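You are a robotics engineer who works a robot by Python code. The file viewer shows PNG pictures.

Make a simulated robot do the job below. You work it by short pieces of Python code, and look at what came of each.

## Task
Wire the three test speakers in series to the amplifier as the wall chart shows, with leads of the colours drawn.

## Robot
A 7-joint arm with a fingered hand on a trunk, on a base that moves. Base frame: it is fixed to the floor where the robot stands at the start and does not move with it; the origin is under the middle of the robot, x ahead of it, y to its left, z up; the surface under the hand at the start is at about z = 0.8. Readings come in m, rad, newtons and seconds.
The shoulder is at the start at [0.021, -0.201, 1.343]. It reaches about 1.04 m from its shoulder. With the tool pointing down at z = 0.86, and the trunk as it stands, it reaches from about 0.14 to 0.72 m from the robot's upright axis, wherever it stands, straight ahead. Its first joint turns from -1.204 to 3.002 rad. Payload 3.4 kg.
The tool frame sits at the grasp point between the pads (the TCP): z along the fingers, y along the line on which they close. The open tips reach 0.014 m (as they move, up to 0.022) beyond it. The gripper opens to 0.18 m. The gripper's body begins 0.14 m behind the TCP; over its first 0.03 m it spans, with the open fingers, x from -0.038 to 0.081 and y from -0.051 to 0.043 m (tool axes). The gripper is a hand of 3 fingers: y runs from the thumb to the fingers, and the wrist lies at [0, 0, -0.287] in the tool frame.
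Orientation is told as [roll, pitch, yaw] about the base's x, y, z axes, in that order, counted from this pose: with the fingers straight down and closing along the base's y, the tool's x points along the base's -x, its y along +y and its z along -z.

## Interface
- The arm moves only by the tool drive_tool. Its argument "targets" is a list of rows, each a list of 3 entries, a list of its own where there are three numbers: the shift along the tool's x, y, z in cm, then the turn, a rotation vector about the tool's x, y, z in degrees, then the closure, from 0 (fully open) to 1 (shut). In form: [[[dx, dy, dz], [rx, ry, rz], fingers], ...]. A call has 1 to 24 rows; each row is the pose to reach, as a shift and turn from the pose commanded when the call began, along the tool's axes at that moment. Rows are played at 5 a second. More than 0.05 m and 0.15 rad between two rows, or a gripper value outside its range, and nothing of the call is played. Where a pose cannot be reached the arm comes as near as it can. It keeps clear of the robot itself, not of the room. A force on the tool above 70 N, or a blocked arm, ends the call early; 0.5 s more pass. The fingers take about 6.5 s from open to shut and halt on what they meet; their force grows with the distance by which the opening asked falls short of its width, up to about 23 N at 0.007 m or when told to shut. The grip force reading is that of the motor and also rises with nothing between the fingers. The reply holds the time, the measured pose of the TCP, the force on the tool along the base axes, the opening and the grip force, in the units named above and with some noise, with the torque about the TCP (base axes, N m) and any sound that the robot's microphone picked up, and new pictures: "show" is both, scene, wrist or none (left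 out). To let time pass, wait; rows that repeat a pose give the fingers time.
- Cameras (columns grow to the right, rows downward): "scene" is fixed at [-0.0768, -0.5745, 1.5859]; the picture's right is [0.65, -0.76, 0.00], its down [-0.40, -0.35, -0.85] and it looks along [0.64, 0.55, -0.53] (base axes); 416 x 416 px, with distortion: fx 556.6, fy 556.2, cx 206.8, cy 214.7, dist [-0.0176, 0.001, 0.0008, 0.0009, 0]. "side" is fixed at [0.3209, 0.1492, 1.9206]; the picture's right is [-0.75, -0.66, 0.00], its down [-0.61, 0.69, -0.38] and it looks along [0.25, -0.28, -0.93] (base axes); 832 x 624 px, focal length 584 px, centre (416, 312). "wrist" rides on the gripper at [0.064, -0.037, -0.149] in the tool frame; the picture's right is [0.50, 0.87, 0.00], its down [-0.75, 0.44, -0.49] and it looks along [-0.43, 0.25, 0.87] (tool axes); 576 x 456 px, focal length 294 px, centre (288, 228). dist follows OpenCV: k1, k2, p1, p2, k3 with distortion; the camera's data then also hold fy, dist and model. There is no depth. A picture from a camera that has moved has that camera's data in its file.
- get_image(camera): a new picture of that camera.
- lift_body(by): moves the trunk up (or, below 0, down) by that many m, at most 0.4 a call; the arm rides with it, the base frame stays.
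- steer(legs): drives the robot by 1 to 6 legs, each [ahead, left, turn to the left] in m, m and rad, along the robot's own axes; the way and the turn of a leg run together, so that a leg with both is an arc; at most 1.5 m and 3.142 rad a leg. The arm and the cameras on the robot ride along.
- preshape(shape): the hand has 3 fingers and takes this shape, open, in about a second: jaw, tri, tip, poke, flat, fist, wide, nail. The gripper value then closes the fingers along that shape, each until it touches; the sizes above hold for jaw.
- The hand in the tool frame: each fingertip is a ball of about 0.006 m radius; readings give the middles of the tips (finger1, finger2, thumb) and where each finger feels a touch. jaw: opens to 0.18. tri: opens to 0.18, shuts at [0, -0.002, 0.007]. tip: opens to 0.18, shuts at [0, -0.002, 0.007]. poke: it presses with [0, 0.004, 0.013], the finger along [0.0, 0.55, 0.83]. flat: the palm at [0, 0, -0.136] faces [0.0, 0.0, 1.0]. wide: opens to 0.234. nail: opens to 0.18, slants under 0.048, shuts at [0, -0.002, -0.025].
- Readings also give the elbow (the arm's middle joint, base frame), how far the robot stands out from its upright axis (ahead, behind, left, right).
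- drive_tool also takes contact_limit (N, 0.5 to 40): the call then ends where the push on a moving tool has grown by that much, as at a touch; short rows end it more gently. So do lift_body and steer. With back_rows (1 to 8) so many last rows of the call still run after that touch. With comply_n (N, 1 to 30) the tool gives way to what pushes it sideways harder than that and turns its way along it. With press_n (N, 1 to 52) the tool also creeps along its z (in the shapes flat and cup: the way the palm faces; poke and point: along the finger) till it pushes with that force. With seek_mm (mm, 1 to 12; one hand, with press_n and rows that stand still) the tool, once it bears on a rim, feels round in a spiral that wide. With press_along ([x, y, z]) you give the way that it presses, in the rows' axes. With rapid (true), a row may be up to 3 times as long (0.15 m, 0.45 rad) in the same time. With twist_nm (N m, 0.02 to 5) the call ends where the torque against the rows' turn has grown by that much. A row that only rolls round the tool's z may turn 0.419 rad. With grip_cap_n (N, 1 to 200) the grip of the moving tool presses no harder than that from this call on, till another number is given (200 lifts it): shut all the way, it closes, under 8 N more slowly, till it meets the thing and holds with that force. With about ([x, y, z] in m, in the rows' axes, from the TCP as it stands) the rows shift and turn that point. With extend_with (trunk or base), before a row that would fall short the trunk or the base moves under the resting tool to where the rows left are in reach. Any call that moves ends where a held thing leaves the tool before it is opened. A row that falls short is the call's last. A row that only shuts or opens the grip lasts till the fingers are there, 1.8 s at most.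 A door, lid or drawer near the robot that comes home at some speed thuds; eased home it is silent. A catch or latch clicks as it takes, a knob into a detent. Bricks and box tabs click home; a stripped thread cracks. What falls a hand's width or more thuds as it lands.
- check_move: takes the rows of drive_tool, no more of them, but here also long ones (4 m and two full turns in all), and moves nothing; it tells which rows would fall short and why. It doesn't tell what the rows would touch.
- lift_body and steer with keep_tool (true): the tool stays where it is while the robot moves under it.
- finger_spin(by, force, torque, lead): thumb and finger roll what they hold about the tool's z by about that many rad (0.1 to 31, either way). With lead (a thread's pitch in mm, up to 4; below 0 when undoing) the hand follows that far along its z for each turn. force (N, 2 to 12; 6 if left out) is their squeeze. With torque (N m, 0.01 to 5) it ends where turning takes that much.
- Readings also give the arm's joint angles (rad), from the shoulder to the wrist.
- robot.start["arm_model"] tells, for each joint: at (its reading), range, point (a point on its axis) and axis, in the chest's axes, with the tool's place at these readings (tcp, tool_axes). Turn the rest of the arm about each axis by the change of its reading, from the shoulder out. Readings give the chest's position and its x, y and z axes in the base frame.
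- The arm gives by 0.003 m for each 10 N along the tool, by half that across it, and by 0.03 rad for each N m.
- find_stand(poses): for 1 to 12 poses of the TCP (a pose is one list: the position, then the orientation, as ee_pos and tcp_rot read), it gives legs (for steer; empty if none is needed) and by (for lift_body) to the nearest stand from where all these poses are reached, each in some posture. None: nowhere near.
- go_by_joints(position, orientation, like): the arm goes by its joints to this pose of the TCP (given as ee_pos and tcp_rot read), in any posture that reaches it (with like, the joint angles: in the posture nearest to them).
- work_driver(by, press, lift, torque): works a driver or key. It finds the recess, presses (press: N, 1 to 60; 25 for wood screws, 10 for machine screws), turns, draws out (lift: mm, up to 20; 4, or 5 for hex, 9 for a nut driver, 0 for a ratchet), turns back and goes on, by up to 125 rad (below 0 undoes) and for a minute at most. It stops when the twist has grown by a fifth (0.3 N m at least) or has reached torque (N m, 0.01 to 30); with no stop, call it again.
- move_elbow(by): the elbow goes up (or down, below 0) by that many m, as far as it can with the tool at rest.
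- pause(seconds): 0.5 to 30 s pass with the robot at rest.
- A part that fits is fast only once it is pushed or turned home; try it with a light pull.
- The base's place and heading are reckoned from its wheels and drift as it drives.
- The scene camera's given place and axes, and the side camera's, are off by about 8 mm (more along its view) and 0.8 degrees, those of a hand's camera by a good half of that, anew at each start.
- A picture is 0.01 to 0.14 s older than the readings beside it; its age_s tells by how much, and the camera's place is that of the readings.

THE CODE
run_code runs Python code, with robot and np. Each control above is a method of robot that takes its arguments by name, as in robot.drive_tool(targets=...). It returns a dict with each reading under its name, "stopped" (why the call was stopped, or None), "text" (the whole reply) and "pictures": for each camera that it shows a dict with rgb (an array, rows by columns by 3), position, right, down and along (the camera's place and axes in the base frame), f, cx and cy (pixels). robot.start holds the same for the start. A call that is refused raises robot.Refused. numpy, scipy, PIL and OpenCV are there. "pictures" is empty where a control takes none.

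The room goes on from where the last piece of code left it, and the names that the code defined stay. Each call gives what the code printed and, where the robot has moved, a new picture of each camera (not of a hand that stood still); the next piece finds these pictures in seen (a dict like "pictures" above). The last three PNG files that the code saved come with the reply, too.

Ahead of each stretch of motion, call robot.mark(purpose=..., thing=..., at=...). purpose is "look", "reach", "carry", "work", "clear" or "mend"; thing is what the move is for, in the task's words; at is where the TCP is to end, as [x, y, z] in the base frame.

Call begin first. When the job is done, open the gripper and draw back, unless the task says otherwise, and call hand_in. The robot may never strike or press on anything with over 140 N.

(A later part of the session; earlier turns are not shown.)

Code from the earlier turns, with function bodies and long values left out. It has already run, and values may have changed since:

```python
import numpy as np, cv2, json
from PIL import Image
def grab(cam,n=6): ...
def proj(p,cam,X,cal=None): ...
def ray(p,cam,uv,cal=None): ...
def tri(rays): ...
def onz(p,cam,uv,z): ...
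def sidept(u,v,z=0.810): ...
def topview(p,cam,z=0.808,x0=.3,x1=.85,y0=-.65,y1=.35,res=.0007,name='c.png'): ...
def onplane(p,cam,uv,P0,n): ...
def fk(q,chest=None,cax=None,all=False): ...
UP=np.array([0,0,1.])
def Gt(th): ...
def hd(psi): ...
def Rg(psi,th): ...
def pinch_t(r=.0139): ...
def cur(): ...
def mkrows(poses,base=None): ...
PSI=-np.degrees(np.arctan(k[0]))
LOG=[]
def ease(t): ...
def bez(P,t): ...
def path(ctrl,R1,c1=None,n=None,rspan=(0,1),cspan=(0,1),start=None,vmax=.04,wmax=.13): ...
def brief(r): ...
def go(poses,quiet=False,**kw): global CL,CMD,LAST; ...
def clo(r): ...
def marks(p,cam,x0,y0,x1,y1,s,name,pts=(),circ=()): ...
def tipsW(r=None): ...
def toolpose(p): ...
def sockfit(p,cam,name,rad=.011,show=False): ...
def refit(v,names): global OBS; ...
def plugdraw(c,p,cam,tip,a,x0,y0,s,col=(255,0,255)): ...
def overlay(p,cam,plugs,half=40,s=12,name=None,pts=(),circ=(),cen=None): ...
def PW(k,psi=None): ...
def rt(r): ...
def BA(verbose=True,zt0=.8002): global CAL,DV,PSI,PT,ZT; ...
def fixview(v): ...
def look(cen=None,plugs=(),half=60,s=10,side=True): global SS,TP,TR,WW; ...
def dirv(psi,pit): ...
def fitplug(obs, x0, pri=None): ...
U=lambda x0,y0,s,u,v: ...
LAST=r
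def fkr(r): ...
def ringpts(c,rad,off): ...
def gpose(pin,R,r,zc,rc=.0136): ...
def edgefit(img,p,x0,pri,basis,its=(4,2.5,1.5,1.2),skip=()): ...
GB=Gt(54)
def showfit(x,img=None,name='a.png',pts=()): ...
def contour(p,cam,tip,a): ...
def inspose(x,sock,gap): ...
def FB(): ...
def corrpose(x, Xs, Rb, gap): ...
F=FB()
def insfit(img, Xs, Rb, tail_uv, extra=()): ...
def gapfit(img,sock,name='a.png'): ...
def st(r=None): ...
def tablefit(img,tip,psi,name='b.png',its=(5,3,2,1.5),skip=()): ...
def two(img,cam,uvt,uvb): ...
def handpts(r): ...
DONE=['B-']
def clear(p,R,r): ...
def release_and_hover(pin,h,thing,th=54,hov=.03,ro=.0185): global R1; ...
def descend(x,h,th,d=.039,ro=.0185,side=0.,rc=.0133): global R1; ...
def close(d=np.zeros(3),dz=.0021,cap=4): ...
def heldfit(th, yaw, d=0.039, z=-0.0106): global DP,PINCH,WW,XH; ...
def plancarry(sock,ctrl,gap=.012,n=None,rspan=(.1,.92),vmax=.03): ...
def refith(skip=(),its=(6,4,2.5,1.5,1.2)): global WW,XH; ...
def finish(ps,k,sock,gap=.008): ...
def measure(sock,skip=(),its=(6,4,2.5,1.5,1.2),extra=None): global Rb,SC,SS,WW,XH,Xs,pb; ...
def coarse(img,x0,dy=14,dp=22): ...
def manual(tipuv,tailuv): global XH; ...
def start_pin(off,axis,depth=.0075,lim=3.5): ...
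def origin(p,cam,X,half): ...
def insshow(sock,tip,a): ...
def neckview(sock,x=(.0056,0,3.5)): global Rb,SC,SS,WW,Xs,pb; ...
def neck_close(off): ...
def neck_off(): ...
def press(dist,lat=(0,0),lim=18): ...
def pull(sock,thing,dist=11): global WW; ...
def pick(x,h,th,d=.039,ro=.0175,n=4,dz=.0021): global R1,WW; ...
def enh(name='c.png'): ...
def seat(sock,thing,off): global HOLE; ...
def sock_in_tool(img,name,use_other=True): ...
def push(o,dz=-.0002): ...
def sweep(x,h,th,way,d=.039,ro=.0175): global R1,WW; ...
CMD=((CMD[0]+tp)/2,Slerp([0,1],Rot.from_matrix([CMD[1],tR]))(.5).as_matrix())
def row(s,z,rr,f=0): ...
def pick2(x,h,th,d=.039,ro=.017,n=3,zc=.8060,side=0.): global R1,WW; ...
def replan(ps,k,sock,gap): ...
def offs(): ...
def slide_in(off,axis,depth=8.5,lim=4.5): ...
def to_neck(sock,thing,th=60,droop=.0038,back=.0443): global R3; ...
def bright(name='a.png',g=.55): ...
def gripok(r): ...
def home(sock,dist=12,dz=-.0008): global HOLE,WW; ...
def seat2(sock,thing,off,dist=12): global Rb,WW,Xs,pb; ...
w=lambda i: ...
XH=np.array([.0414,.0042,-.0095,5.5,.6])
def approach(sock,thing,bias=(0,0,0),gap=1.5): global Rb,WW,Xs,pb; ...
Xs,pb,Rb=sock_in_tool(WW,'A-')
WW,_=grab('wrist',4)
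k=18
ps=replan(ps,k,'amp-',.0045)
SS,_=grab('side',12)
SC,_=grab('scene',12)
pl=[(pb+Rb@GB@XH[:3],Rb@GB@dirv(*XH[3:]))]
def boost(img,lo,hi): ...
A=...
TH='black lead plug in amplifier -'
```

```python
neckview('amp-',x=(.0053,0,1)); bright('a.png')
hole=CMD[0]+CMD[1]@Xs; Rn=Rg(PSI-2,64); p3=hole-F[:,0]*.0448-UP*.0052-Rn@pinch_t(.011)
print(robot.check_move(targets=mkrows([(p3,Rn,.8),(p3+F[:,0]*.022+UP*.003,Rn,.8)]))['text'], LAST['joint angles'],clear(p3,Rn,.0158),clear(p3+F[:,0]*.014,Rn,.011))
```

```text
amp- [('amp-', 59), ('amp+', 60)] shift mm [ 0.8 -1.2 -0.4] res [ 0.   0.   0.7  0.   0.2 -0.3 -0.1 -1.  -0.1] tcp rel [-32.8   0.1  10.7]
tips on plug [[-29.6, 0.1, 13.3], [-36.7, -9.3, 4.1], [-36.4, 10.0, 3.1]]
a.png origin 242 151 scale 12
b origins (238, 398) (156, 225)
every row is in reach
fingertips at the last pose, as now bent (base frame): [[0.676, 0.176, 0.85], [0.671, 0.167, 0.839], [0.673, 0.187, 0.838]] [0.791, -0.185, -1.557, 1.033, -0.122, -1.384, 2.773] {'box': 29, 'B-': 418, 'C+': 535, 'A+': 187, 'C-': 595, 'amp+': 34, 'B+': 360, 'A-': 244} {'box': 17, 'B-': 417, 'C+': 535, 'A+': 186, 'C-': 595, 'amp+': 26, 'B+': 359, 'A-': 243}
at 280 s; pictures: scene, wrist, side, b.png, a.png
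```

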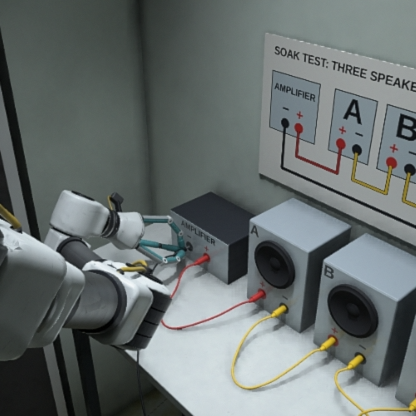

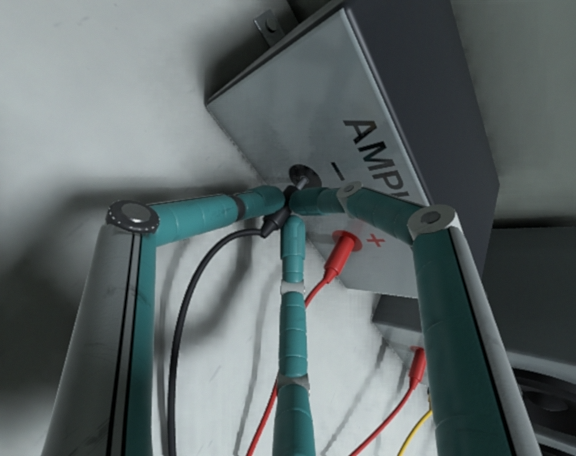

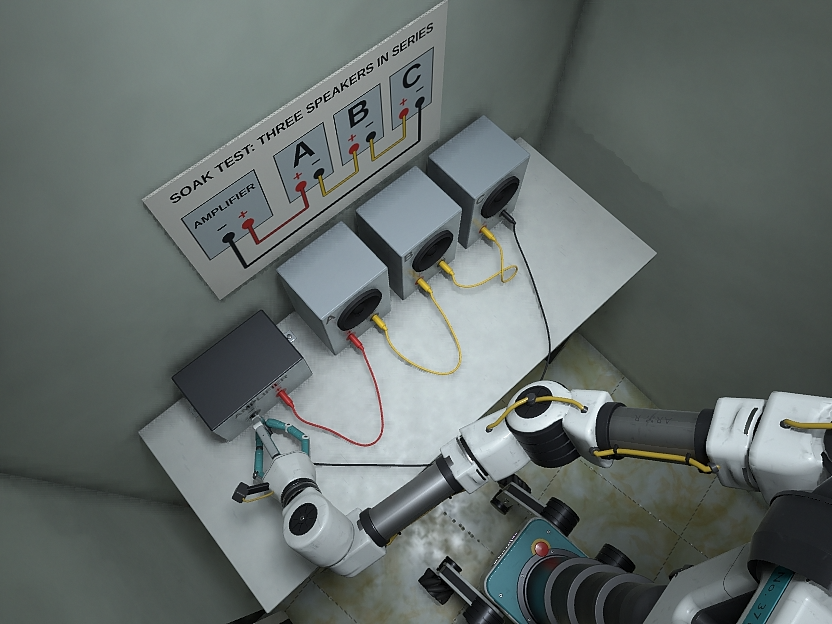

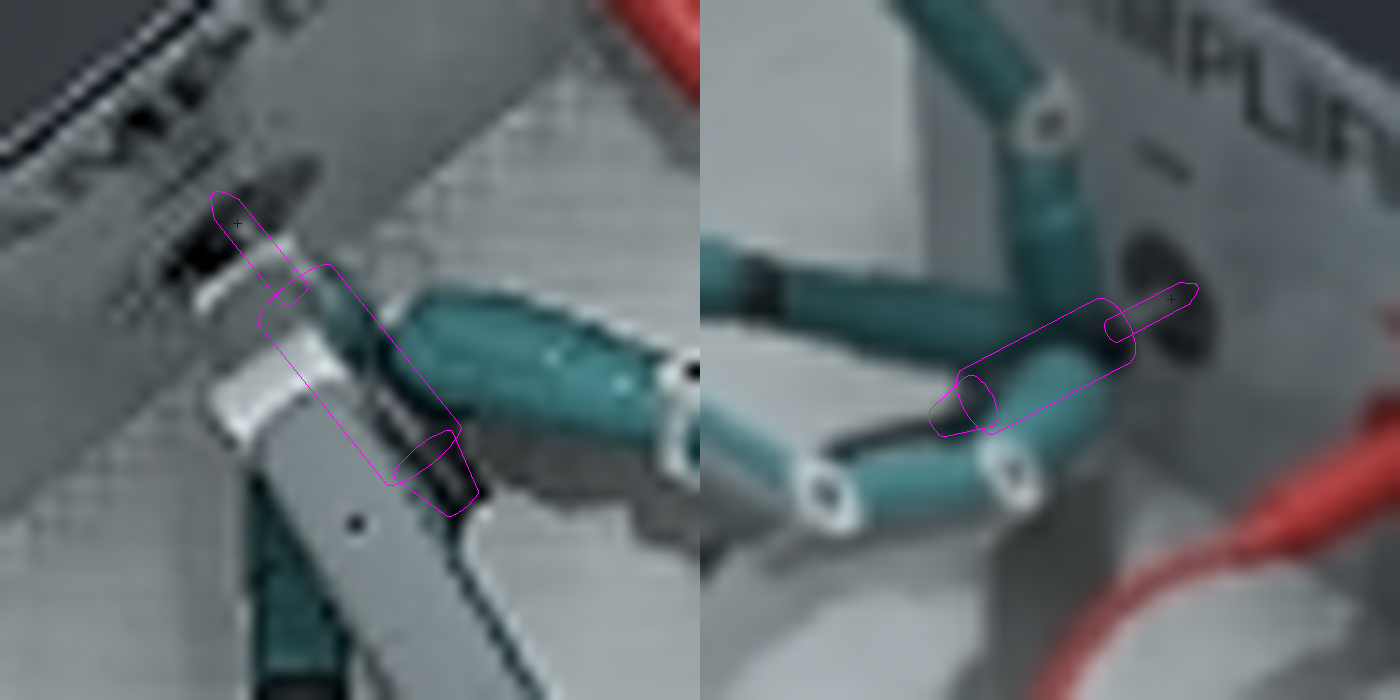

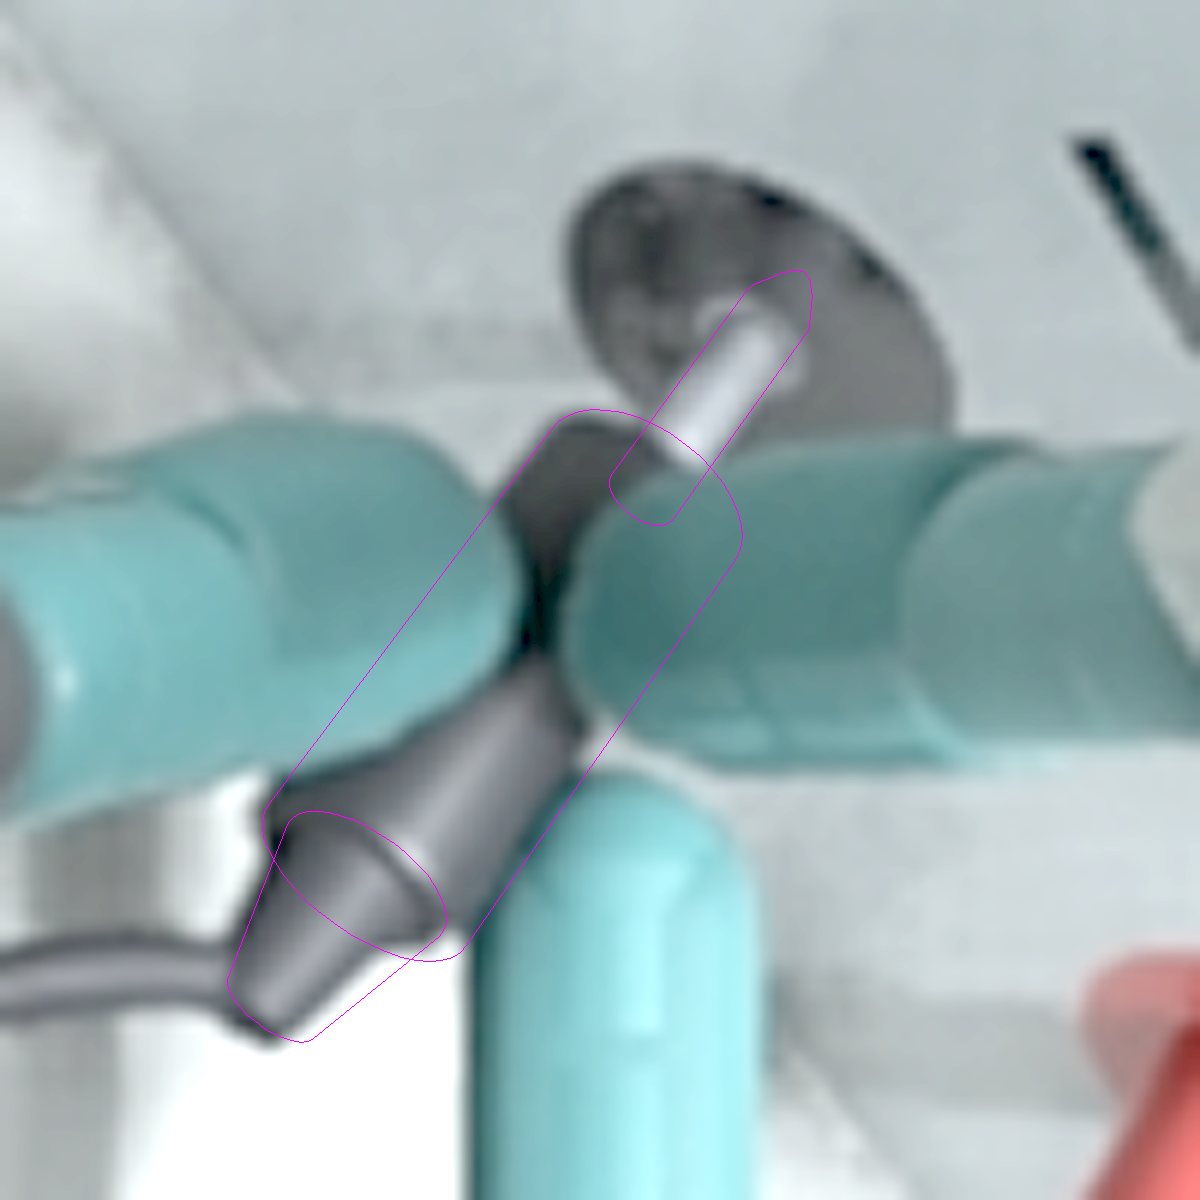

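```python
x,res,tip,a=insfit(WW,Xs,Rb,U(242,151,12,258,1002),[('front',U(242,151,12,684,458),1),((SC,'scene'),U(156,225,14,240,428),.7),((SS,'side'),U(238,398,14,470,505),.7)]); print(x,res)
for l in LOG:
    p=np.array(l['ee_pos'])
    for s in PT:
        d=F.T@(p-PT[s])
        if -.052<d[0] and abs(d[1])<.012 and abs(d[2])<.02: print(l['clock'],s,(d*1000).round(1),(F.T@np.array(l['contact_force'])).round(1),l['gripper_width'],l['gripper_force'],(l['stopped'] or '')[:30])
```

```text
[ 0.0055 -0.0087  2.4348] [-0.0765  0.3263 -0.5231 -1.1566 -0.0376 -0.0281 -0.7022 -0.1443 -0.0006  0.1623]
24.0 B- [-45.8   1.1  11.1] [-0.  -0.8 -0.6] 0.0143 3.1 
26.2 B- [-36.3   0.9  10. ] [-1.5  0.1  0.5] 0.0143 2.6 
27.7 B- [-28.   -0.   10.7] [-3.   0.9  1.4] 0.0122 5.1 
30.8 B- [-44.9  -0.7   7.6] [ 0.1 -0.2  0.3] 0.0224 0.0 
33.8 B- [-48.4   0.1   5.4] [-1.6  1.1  0.4] 0.0074 3.6 
35.4 B- [-41.    0.1   7.6] [-6.1  0.9  2.2] 0.009 4.5 
36.8 B- [-36.3   1.2   8.8] [-13.8   1.8   2.5] 0.0096 5.2 
38.4 B- [-32.6   1.7   9.1] [-15.1   0.    2.9] 0.0089 4.9 
39.4 B- [-34.3   1.2   9.3] [-2.5  1.   1.2] 0.0084 5.1 
40.4 B- [-36.6   1.6   9.7] [0.7 1.  2.3] 0.0066 6.5 
42.1 B- [-45.    2.4  14.2] [-0.2 -0.1  0.7] 0.0243 0.1 
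63.5 C+ [-48.1  -0.1  10.6] [-0.1 -0.1 -0.2] 0.0126 2.8 
70.5 C+ [-44.1   0.5  10.8] [0.7 0.3 0.3] 0.012 2.9 
72.8 C+ [-34.3   0.8  13.6] [-1.4  1.1  1. ] 0.0103 2.9 
74.7 C+ [-46.8   0.3   5.7] [ 1.4 -0.4 -0.1] 0.0205 0.0 
76.4 C+ [-47.8   3.5   5.5] [-0.7 -0.5  1.2] 0.0131 3.4 
78.2 C+ [-40.8  -3.3   5.9] [-3.8 -0.6 -0.1] 0.0124 5.1 
80.1 C+ [-32.2  -2.5   7.1] [-13.5   0.2   2.8] 0.0136 5.0 
81.4 C+ [-34.9  -1.4   7. ] [ 2.3 -0.2  1.7] 0.0116 7.7 
83.1 C+ [-45.1  -1.7  13.4] [-0.   0.3 -0.7] 0.0244 0.2 
96.2 A+ [-47.3   2.1  10.5] [-0.1 -0.1 -0.6] 0.0134 3.4 
97.9 A+ [-42.8   0.    8.7] [-1.8 -0.8  0.2] 0.0134 4.3 stopped in row 6: the force on
98.8 A+ [-42.8   0.2   9.1] [ 0.5 -0.5  0.1] 0.0134 3.7 
100.6 A+ [-36.    0.7  11.4] [-2.4  0.3 -0.5] 0.0134 4.2 
101.2 A+ [-35.2   0.7  12.7] [-3.8 -0.5 -0.6] 0.0135 3.6 
103.5 A+ [-46.8   2.    7.6] [ 0.4 -0.1  0.3] 0.0219 0.0 
106.0 A+ [-48.5  -1.3   7.5] [-2.9 -0.6  1.9] 0.0038 0.0 
108.3 A+ [-44.3  -0.2   8.5] [-4.1 -0.4  2.9] 0.0019 7.2 stopped in row 7: the force on
110.6 A+ [-48.6  -0.8   5.4] [-0.3 -0.9  0.6] 0.0194 0.1 
112.8 A+ [-49.8   0.6   4.6] [-0.4 -0.7  0.5] 0.0077 5.1 
114.7 A+ [-43.1   1.1   7.3] [-4.3 -0.6 -0.5] 0.0072 8.1 
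116.6 A+ [-35.4   2.3   8.7] [-10.7  -1.8   0.2] 0.0079 5.2 
117.8 A+ [-37.9   0.9   7. ] [3.1 0.3 0.7] 0.0063 8.8 
119.4 A+ [-47.6   1.1  13.4] [ 1.1 -0.4  0.9] 0.0228 0.1 
155.0 C- [-46.9  -0.7  12.1] [ 0.2 -0.9 -0.9] 0.0133 3.2 
155.7 C- [-43.9   1.8  11.8] [ 0.6 -0.5  0.5] 0.0133 3.0 
157.7 C- [-35.8  -1.1  10.6] [-3.4  0.3 -0.2] 0.0134 3.6 
159.8 C- [-48.3   1.2   5.9] [1.4 0.2 0.7] 0.0202 0.1 
161.9 C- [-48.2  -1.5   3.9] [-1.9  0.4  0.7] 0.0058 3.8 
163.8 C- [-42.5   4.6   8.2] [-6.6  0.1  0.8] 0.006 8.3 
165.8 C- [-34.1   5.    9.1] [-14.1   2.1   2.3] 0.0065 7.6 
167.1 C- [-36.4   4.2   9.2] [ 3.4  1.2 -0.7] 0.0059 7.9 
168.8 C- [-47.    5.3  14.4] [ 1.4  0.6 -0.1] 0.0218 0.0 
184.7 amp+ [-46.5  -0.4  10.7] [0.2 0.  0.2] 0.0135 2.9 
185.3 amp+ [-44.4  -1.5   9.8] [ 0.4 -0.2  0.8] 0.0135 2.9 
187.3 amp+ [-36.9  -0.2  11. ] [-3.1 -0.4 -0.9] 0.0139 3.5 
189.3 amp+ [-48.8   0.8   5.5] [-0.5  0.6 -0.3] 0.0196 0.1 
191.3 amp+ [-50.7   2.    6.1] [ 0.  -0.2  0.8] 0.0038 4.9 
193.5 amp+ [-51.    0.3   3.6] [ 0.8 -0.1 -0.6] 0.0185 0.1 
195.1 amp+ [-51.8   0.2   3.4] [-0.5  0.2  0.2] 0.0052 4.1 
196.8 amp+ [-44.8   2.5   6.2] [-4.1 -0.6 -0.3] 0.0047 7.6 
198.8 amp+ [-36.7   2.7   6.8] [-14.1   0.6   0.9] 0.0049 5.1 
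199.9 amp+ [-38.9   0.6   6. ] [1.1 2.2 1.8] 0.0043 7.8 
201.9 amp+ [-49.    0.5  11.7] [-1.1 -0.8  0.4] 0.0221 0.2 
217.9 B+ [-46.4   0.4  10.2] [ 0.   0.  -0.3] 0.0095 2.6 
218.7 B+ [-43.6   0.7  10.9] [-0.7 -0.4 -0.7] 0.0095 3.1 
220.8 B+ [-35.    1.7  10.2] [-3.6 -0.1  0.4] 0.0102 4.4 
223.8 B+ [-49.4  -0.2   4.9] [ 0.9  0.  -0.6] 0.0212 0.1 
225.4 B+ [-49.5   2.6   6.3] [-0.9 -0.2  0. ] 0.0075 3.8 
227.1 B+ [-41.3  -0.2   6.7] [-3.9 -0.6 -0.2] 0.0075 8.1 
228.8 B+ [-35.3   1.7   7.1] [-14.1  -0.9   0.3] 0.0096 4.4 
230.2 B+ [-36.4  -1.4   7.6] [3.4 0.7 0.7] 0.0066 7.8 
231.8 B+ [-48.1  -0.3  12.6] [-0.1 -0.5 -0.3] 0.0231 0.2 
247.5 A- [-45.5   1.3  10.8] [-0.   0.4 -0.7] 0.0131 2.7 
248.3 A- [-43.7   1.5  11.5] [ 0.1  0.  -0.2] 0.0131 2.8 
250.6 A- [-33.8   2.2  10.8] [-2.2  0.6  0.1] 0.013 3.8 
251.5 A- [-31.1   1.7  11.7] [-3.2 -0.2 -0.1] 0.0135 4.3 
253.7 A- [-50.2   1.1   3.7] [-0.9  0.2  0.1] 0.0196 0.0 
255.3 A- [-47.8  -0.5   5.8] [-0.8  0.6 -0.5] 0.0065 3.8 
257.0 A- [-41.9   1.8   7.9] [-6.4 -1.  -0.5] 0.006 8.3 
258.4 A- [-35.5   2.7   7.3] [-12.4  -0.1   0.8] 0.0061 8.2 
259.8 A- [-37.6   1.7   5.9] [3.6 1.  1.5] 0.0041 7.7 
261.3 A- [-46.2   2.1  13.5] [-0.2 -0.1 -0.1] 0.0221 0.1 
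276.9 amp- [-46.7   1.1  10.5] [-0.6  0.  -0.1] 0.0137 3.8 
277.9 amp- [-44.1  -1.2  11.1] [ 0.  -0.2 -0.3] 0.0127 4.1 
280.1 amp- [-34.6   2.4  12.2] [-1.2 -0.5 -0.4] 0.0138 3.4
at 280 s; pictures: none, as the robot has not moved
```

```python
r=to_neck('amp-',TH,th=64,droop=.0052,back=.0448); bright('a.png'); print(r['joint angles'])
```

```text
hole vs map [-1.0159  0.5736  0.2516]
force (in,left,up) [-0.6  0.6 -0.8] stopped None {}
amp- [('amp-', 64), ('amp+', 71)] shift mm [ 1.  -0.9 -0.2] res [-0.2  0.   0.5  0.   0.2 -0.4  0.  -0.8  0.4] tcp rel [-49.   -0.2   2.7]
tips on plug [[-41.5, 0.4, 14.5], [-52.5, -14.3, -5.7], [-51.8, 13.6, -4.7]]
a.png origin 242 151 scale 12
b origins (238, 398) (156, 225)
[0.709, -0.162, -1.642, 0.997, -0.396, -1.351, 2.904]
at 282 s; pictures: scene, wrist, side, b.png, a.png
```

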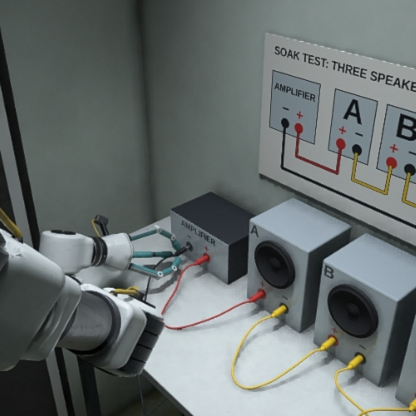

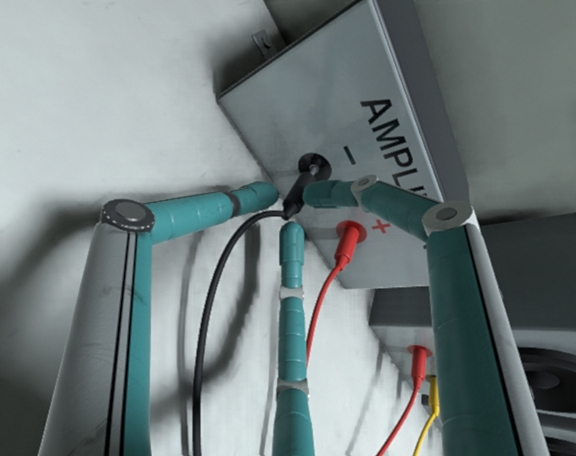

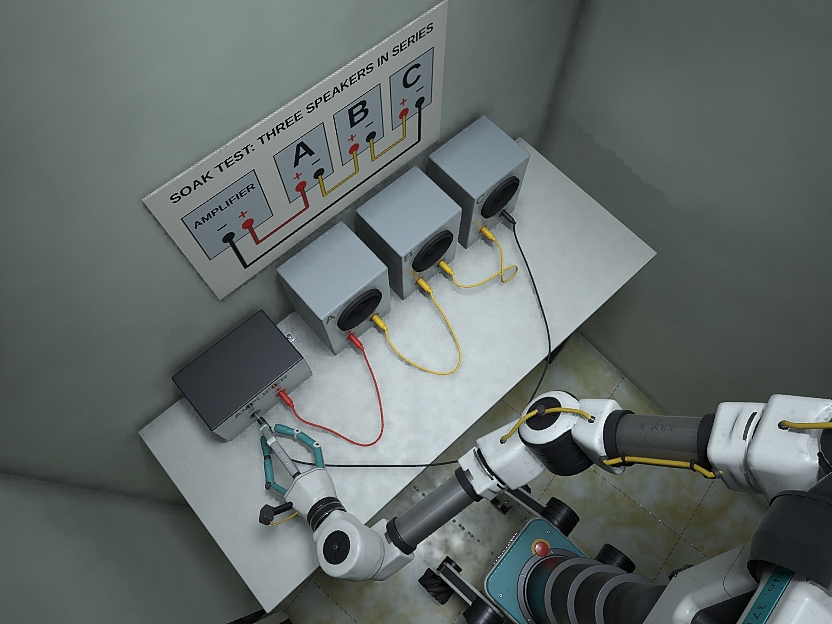

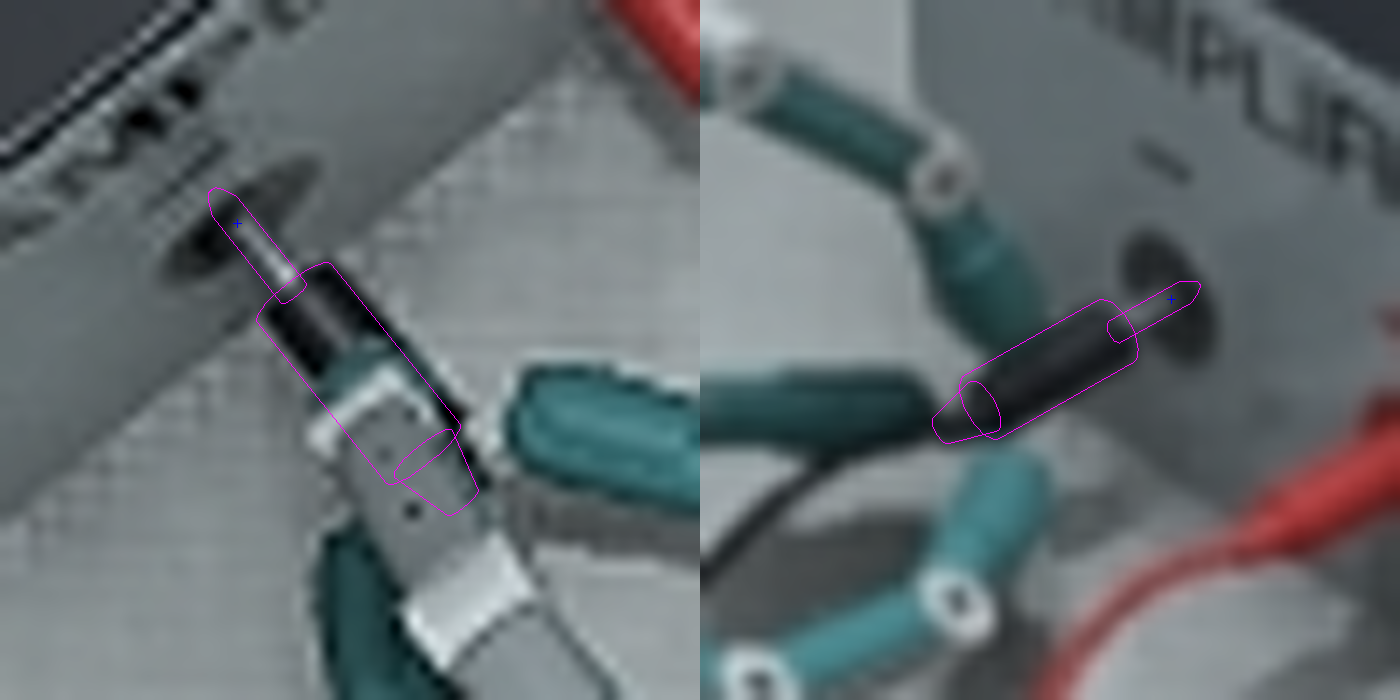

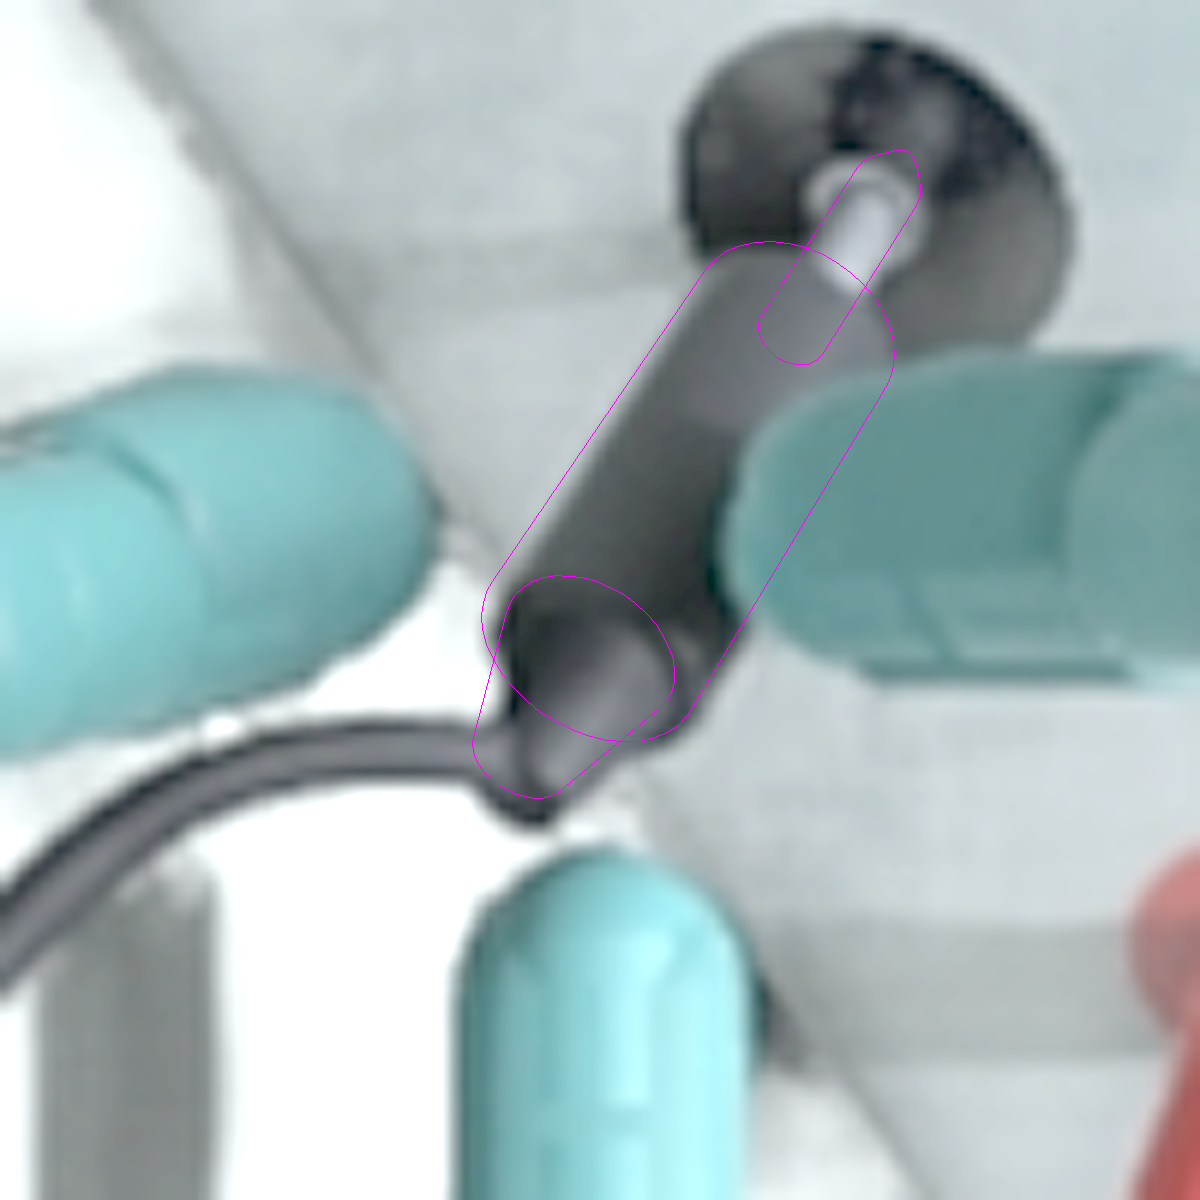

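```python
x,res,tip,a=insfit(WW,Xs,Rb,U(242,151,12,532,776),[('front',U(242,151,12,843,276),1),((SC,'scene'),U(156,225,14,248,434),.7),((SS,'side'),U(238,398,14,473,498),.7)])
off=F.T@Rb@(tip-a*.0498-pinch_t(.011))*1000; print(x,res,off)
if np.abs(off).max()<4 and np.abs(res).max()<2.5:
    r=seat2('amp-',TH,off,dist=11.8); print(r and r.get('heard')); bright('a.png')
```

```text
[0.0058 1.3827 2.9706] [-0.0128  0.1352 -0.6015 -0.5721 -0.212  -0.1735 -0.3412 -0.1773  0.0922  0.198 ] [ 1.1186 -0.7264  3.063 ]
force (in,left,up) [-0.9  0.2  0. ] stopped None {}
0.0051 5.1 [[0.0078, 0.0048, 0.0062], [-0.0089, 0.0056, 0.0067], [0.0002, -0.0074, 0.0066]] [[0.0042, 0.0031, 0.009], [-0.0059, 0.0032, 0.0069], [0.0001, -0.0047, 0.0106]]
amp- [('amp-', 75), ('amp+', 75)] shift mm [ 0.9 -1.2 -0.1] res [-0.4  0.   0.6 -0.   0.2 -0.2  0.2 -0.9  0.3] tcp rel [-48.2  -0.7   3.6]
neck off [44.1675  2.0818  3.0484]
force (in,left,up) [-6.4 -0.6 -0.1] stopped None {}
[[0.0062, 0.0047, 0.0069], [-0.0091, 0.0052, 0.0071], [0.0002, -0.0074, 0.0066]] [[0.004, 0.0034, 0.0093], [-0.0064, 0.0038, 0.0084], [-0.0006, -0.0043, 0.0087]]
{'stopped': None, 'clock': 287.7, 'ee_pos': [0.662, 0.1817, 0.8459], 'tcp_rot': [0.794, 0.889, -2.371], 'contact_force': [-14.1, -1.0, 0.3], 'torque': [-0.01, 0.07, -0.03], 'gripper_width': 0.0052, 'gripper_force': 5.0, 'fingertips': [[0.0063, 0.0052, 0.0069], [-0.0101, 0.0052, 0.008], [0.0002, -0.0074, 0.0066]], 'touch': [[0.0033, 0.0029, 0.0085], [-0.0067, 0.0026, 0.0083], [0.0005, -0.0044, 0.0092]], 'joint angles': [0.726, -0.178, -1.625, 0.949, -0.382, -1.311, 2.894], 'elbow': [0.2671, -0.0999, 1.065], "joints allow a turn about the tool's z of": [0.175, -6.283], 'robot x, y, heading': [-0.0005, 0.0007, 0.0], 'heard': 'snap'}
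meas-cmd mm [-6.4035  3.2381  0.8565] deg [-0.0241  0.2224  0.2119]
force (in,left,up) [-13.9  -2.6   0.3] stopped None {'heard': 'snap'}
amp- disc r 0.01219 inl 49 vs map [ 0.   0.4 -1.9] gap mm -1.3 [-1.3 -1.7 -1.7 -1.4 11.4 -1.3 -1.1 -1.1 -1.3  3.6  1.9]
snap
at 288 s; pictures: scene, wrist, side, a.png
```

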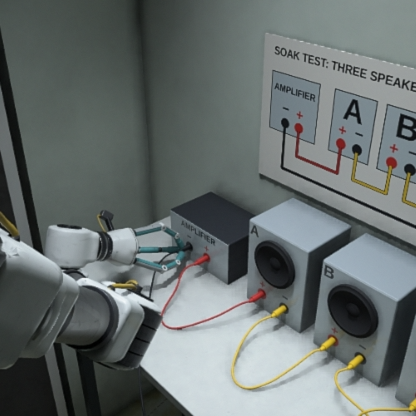

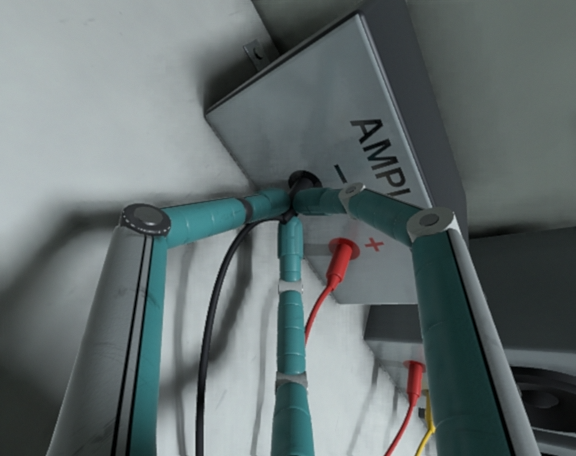

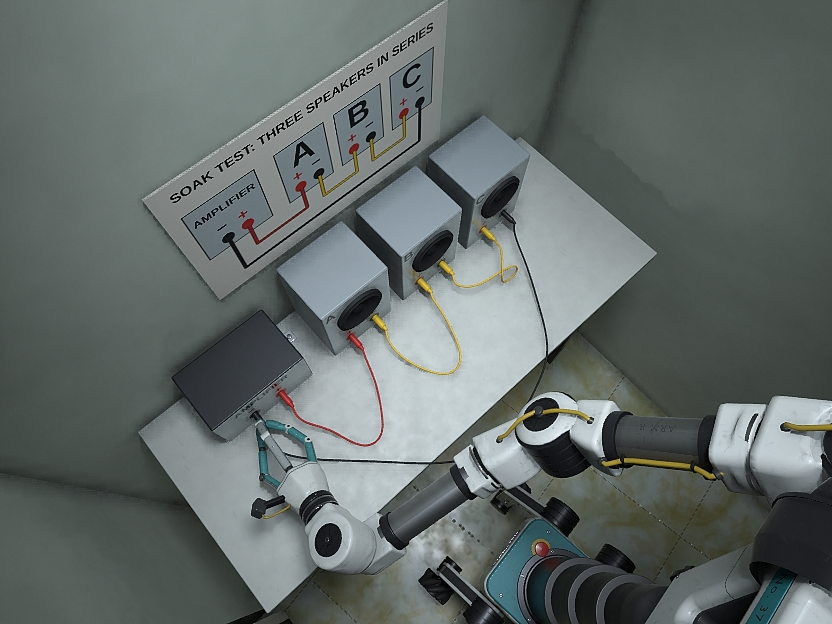

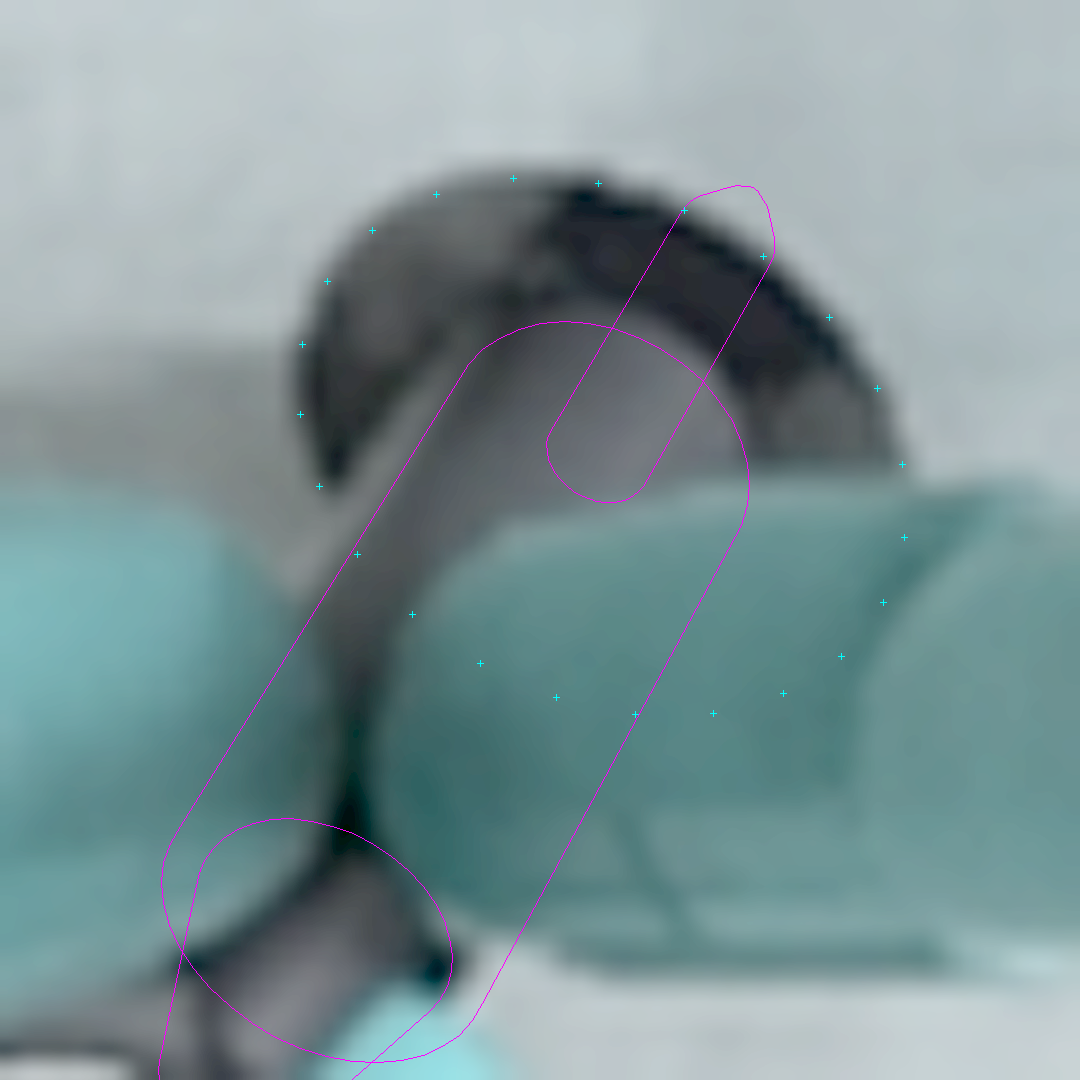

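```python
g=pull('amp-',TH,dist=11); bright('c.png'); print(DONE)
p0,Ra=CMD[0].copy(),CMD[1]; c=clo(.0175)
pe=np.array([.50,.20,1.03]); Re=Rg(20,52)
print(robot.check_move(targets=mkrows([(p0-F[:,0]*.008+UP*.006,Ra,c),(p0-F[:,0]*.04+UP*.07,Rg(PSI,60),c),(pe,Re,.3)]))['text'], c)
```

```text
force (in,left,up) [ 3.6 -0.4  0.6] stopped None {}
[[0.0079, 0.0041, 0.0071], [-0.009, 0.005, 0.0076], [-0.0001, -0.0064, 0.0076]]
amp- disc r 0.012 inl 54 vs map [ 0.1  0.4 -0.2] gap mm -0.6 [ 6.9 -0.5 -0.7 -0.4 -0.4 -0.3 -0.3 -0.5 -0.4 -0.5 -0.6]
['B-', 'C+', 'A+', 'C-', 'amp+', 'B+', 'A-', 'amp-']
every row is in reach
fingertips at the last pose, as now bent (base frame): [[0.509, 0.204, 1.033], [0.505, 0.193, 1.022], [0.5, 0.207, 1.024]] 0.8722222222222222
at 289 s; pictures: scene, wrist, side, c.png
```

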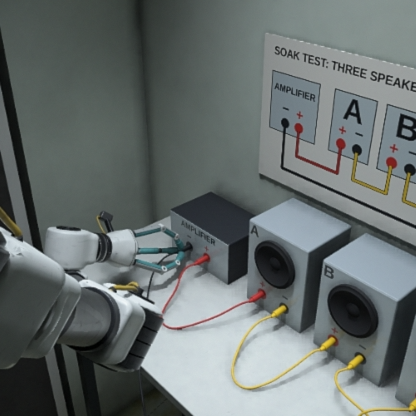

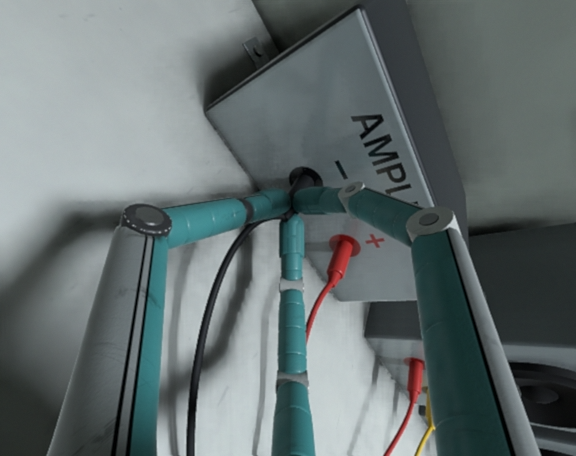

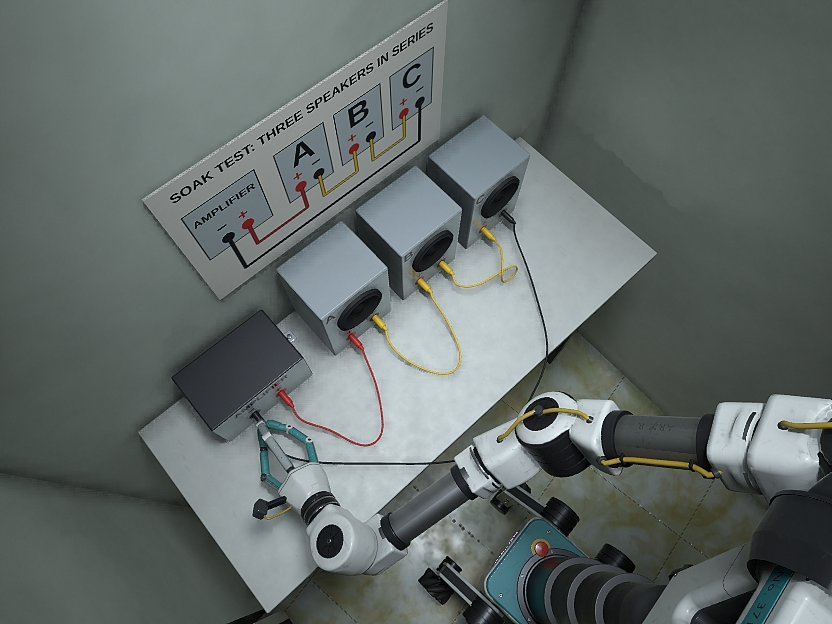

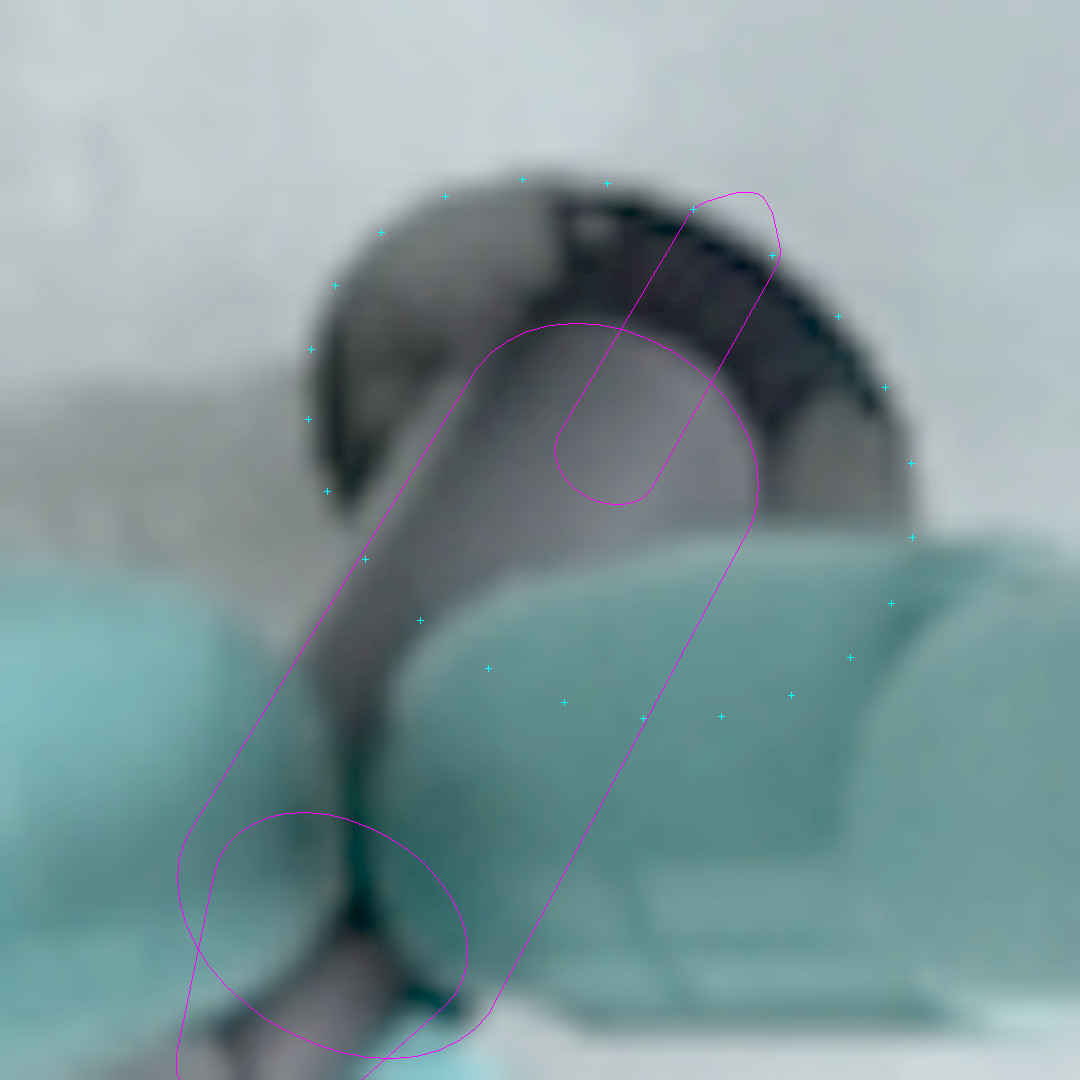

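```python
pe=np.array([.52,.18,1.03]); Re=Rg(PSI,52)
robot.mark(purpose='clear',thing='seated black plug',at=pe.tolist())
first=[(p0,Ra,clo(.014)),(p0-F[:,0]*.002+UP*.001,Ra,c),(p0-F[:,0]*.008+UP*.006,Ra,c)]
ps=path([first[-1][0]-F[:,0]*.035+UP*.09,pe],Re,.35,n=19,rspan=(.08,.95),cspan=(.22,1),start=first[-1])
chk=robot.check_move(targets=mkrows(first+ps))['text']; print(chk)
if chk.startswith('every row'):
    r=go(first+ps)
SS,_=grab('side',10); SC,_=grab('scene',10)
pl=[(PT[s]+F[:,0]*.018,F[:,0]) for s in PT]
def tiles(img,cam,names):
    return np.hstack([overlay(img,cam,[(PT[s]+F[:,0]*.018,F[:,0])],half=17,s=10,cen=PT[s]-F[:,0]*.015) for s in names])
Image.fromarray(np.vstack([tiles(SS,'side',['amp-','amp+','A+','A-']),tiles(SS,'side',['B+','B-','C+','C-'])])).save('a.png')
Image.fromarray(np.clip(SS['rgb'],0,255).astype(np.uint8)[20:500,130:600]).resize((1175,1200),Image.BICUBIC).save('b.png')
```

```text
every row is in reach
fingertips at the last pose, as now bent (base frame): [[0.53, 0.179, 1.033], [0.521, 0.171, 1.022], [0.523, 0.186, 1.024]]
{'stopped': None, 'clock': 294.9, 'ee_pos': [0.5188, 0.1797, 1.0296], 'tcp_rot': [0.568, 0.752, -2.504], 'contact_force': [-0.4, 0.0, 0.0], 'torque': [0.02, -0.01, 0.02], 'gripper_width': 0.1175, 'gripper_force': 0.0, 'fingertips': [[0.0556, 0.0328, 0.0078], [-0.056, 0.0314, 0.008], [0.0001, -0.064, 0.0081]], 'joint angles': [0.714, -0.124, -1.433, 1.778, -0.244, -1.957, 2.477], 'elbow': [0.2713, -0.1228, 1.0607], "joints allow a turn about the tool's z of": [0.873, -6.283], 'robot x, y, heading': [-0.0005, 0.0007, 0.0]}
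meas-cmd mm [-1.2 -0.3 -0.4] deg [ 0.0744 -0.0096  0.1026]
at 295 s; pictures: scene, wrist, side, a.png, b.png
```

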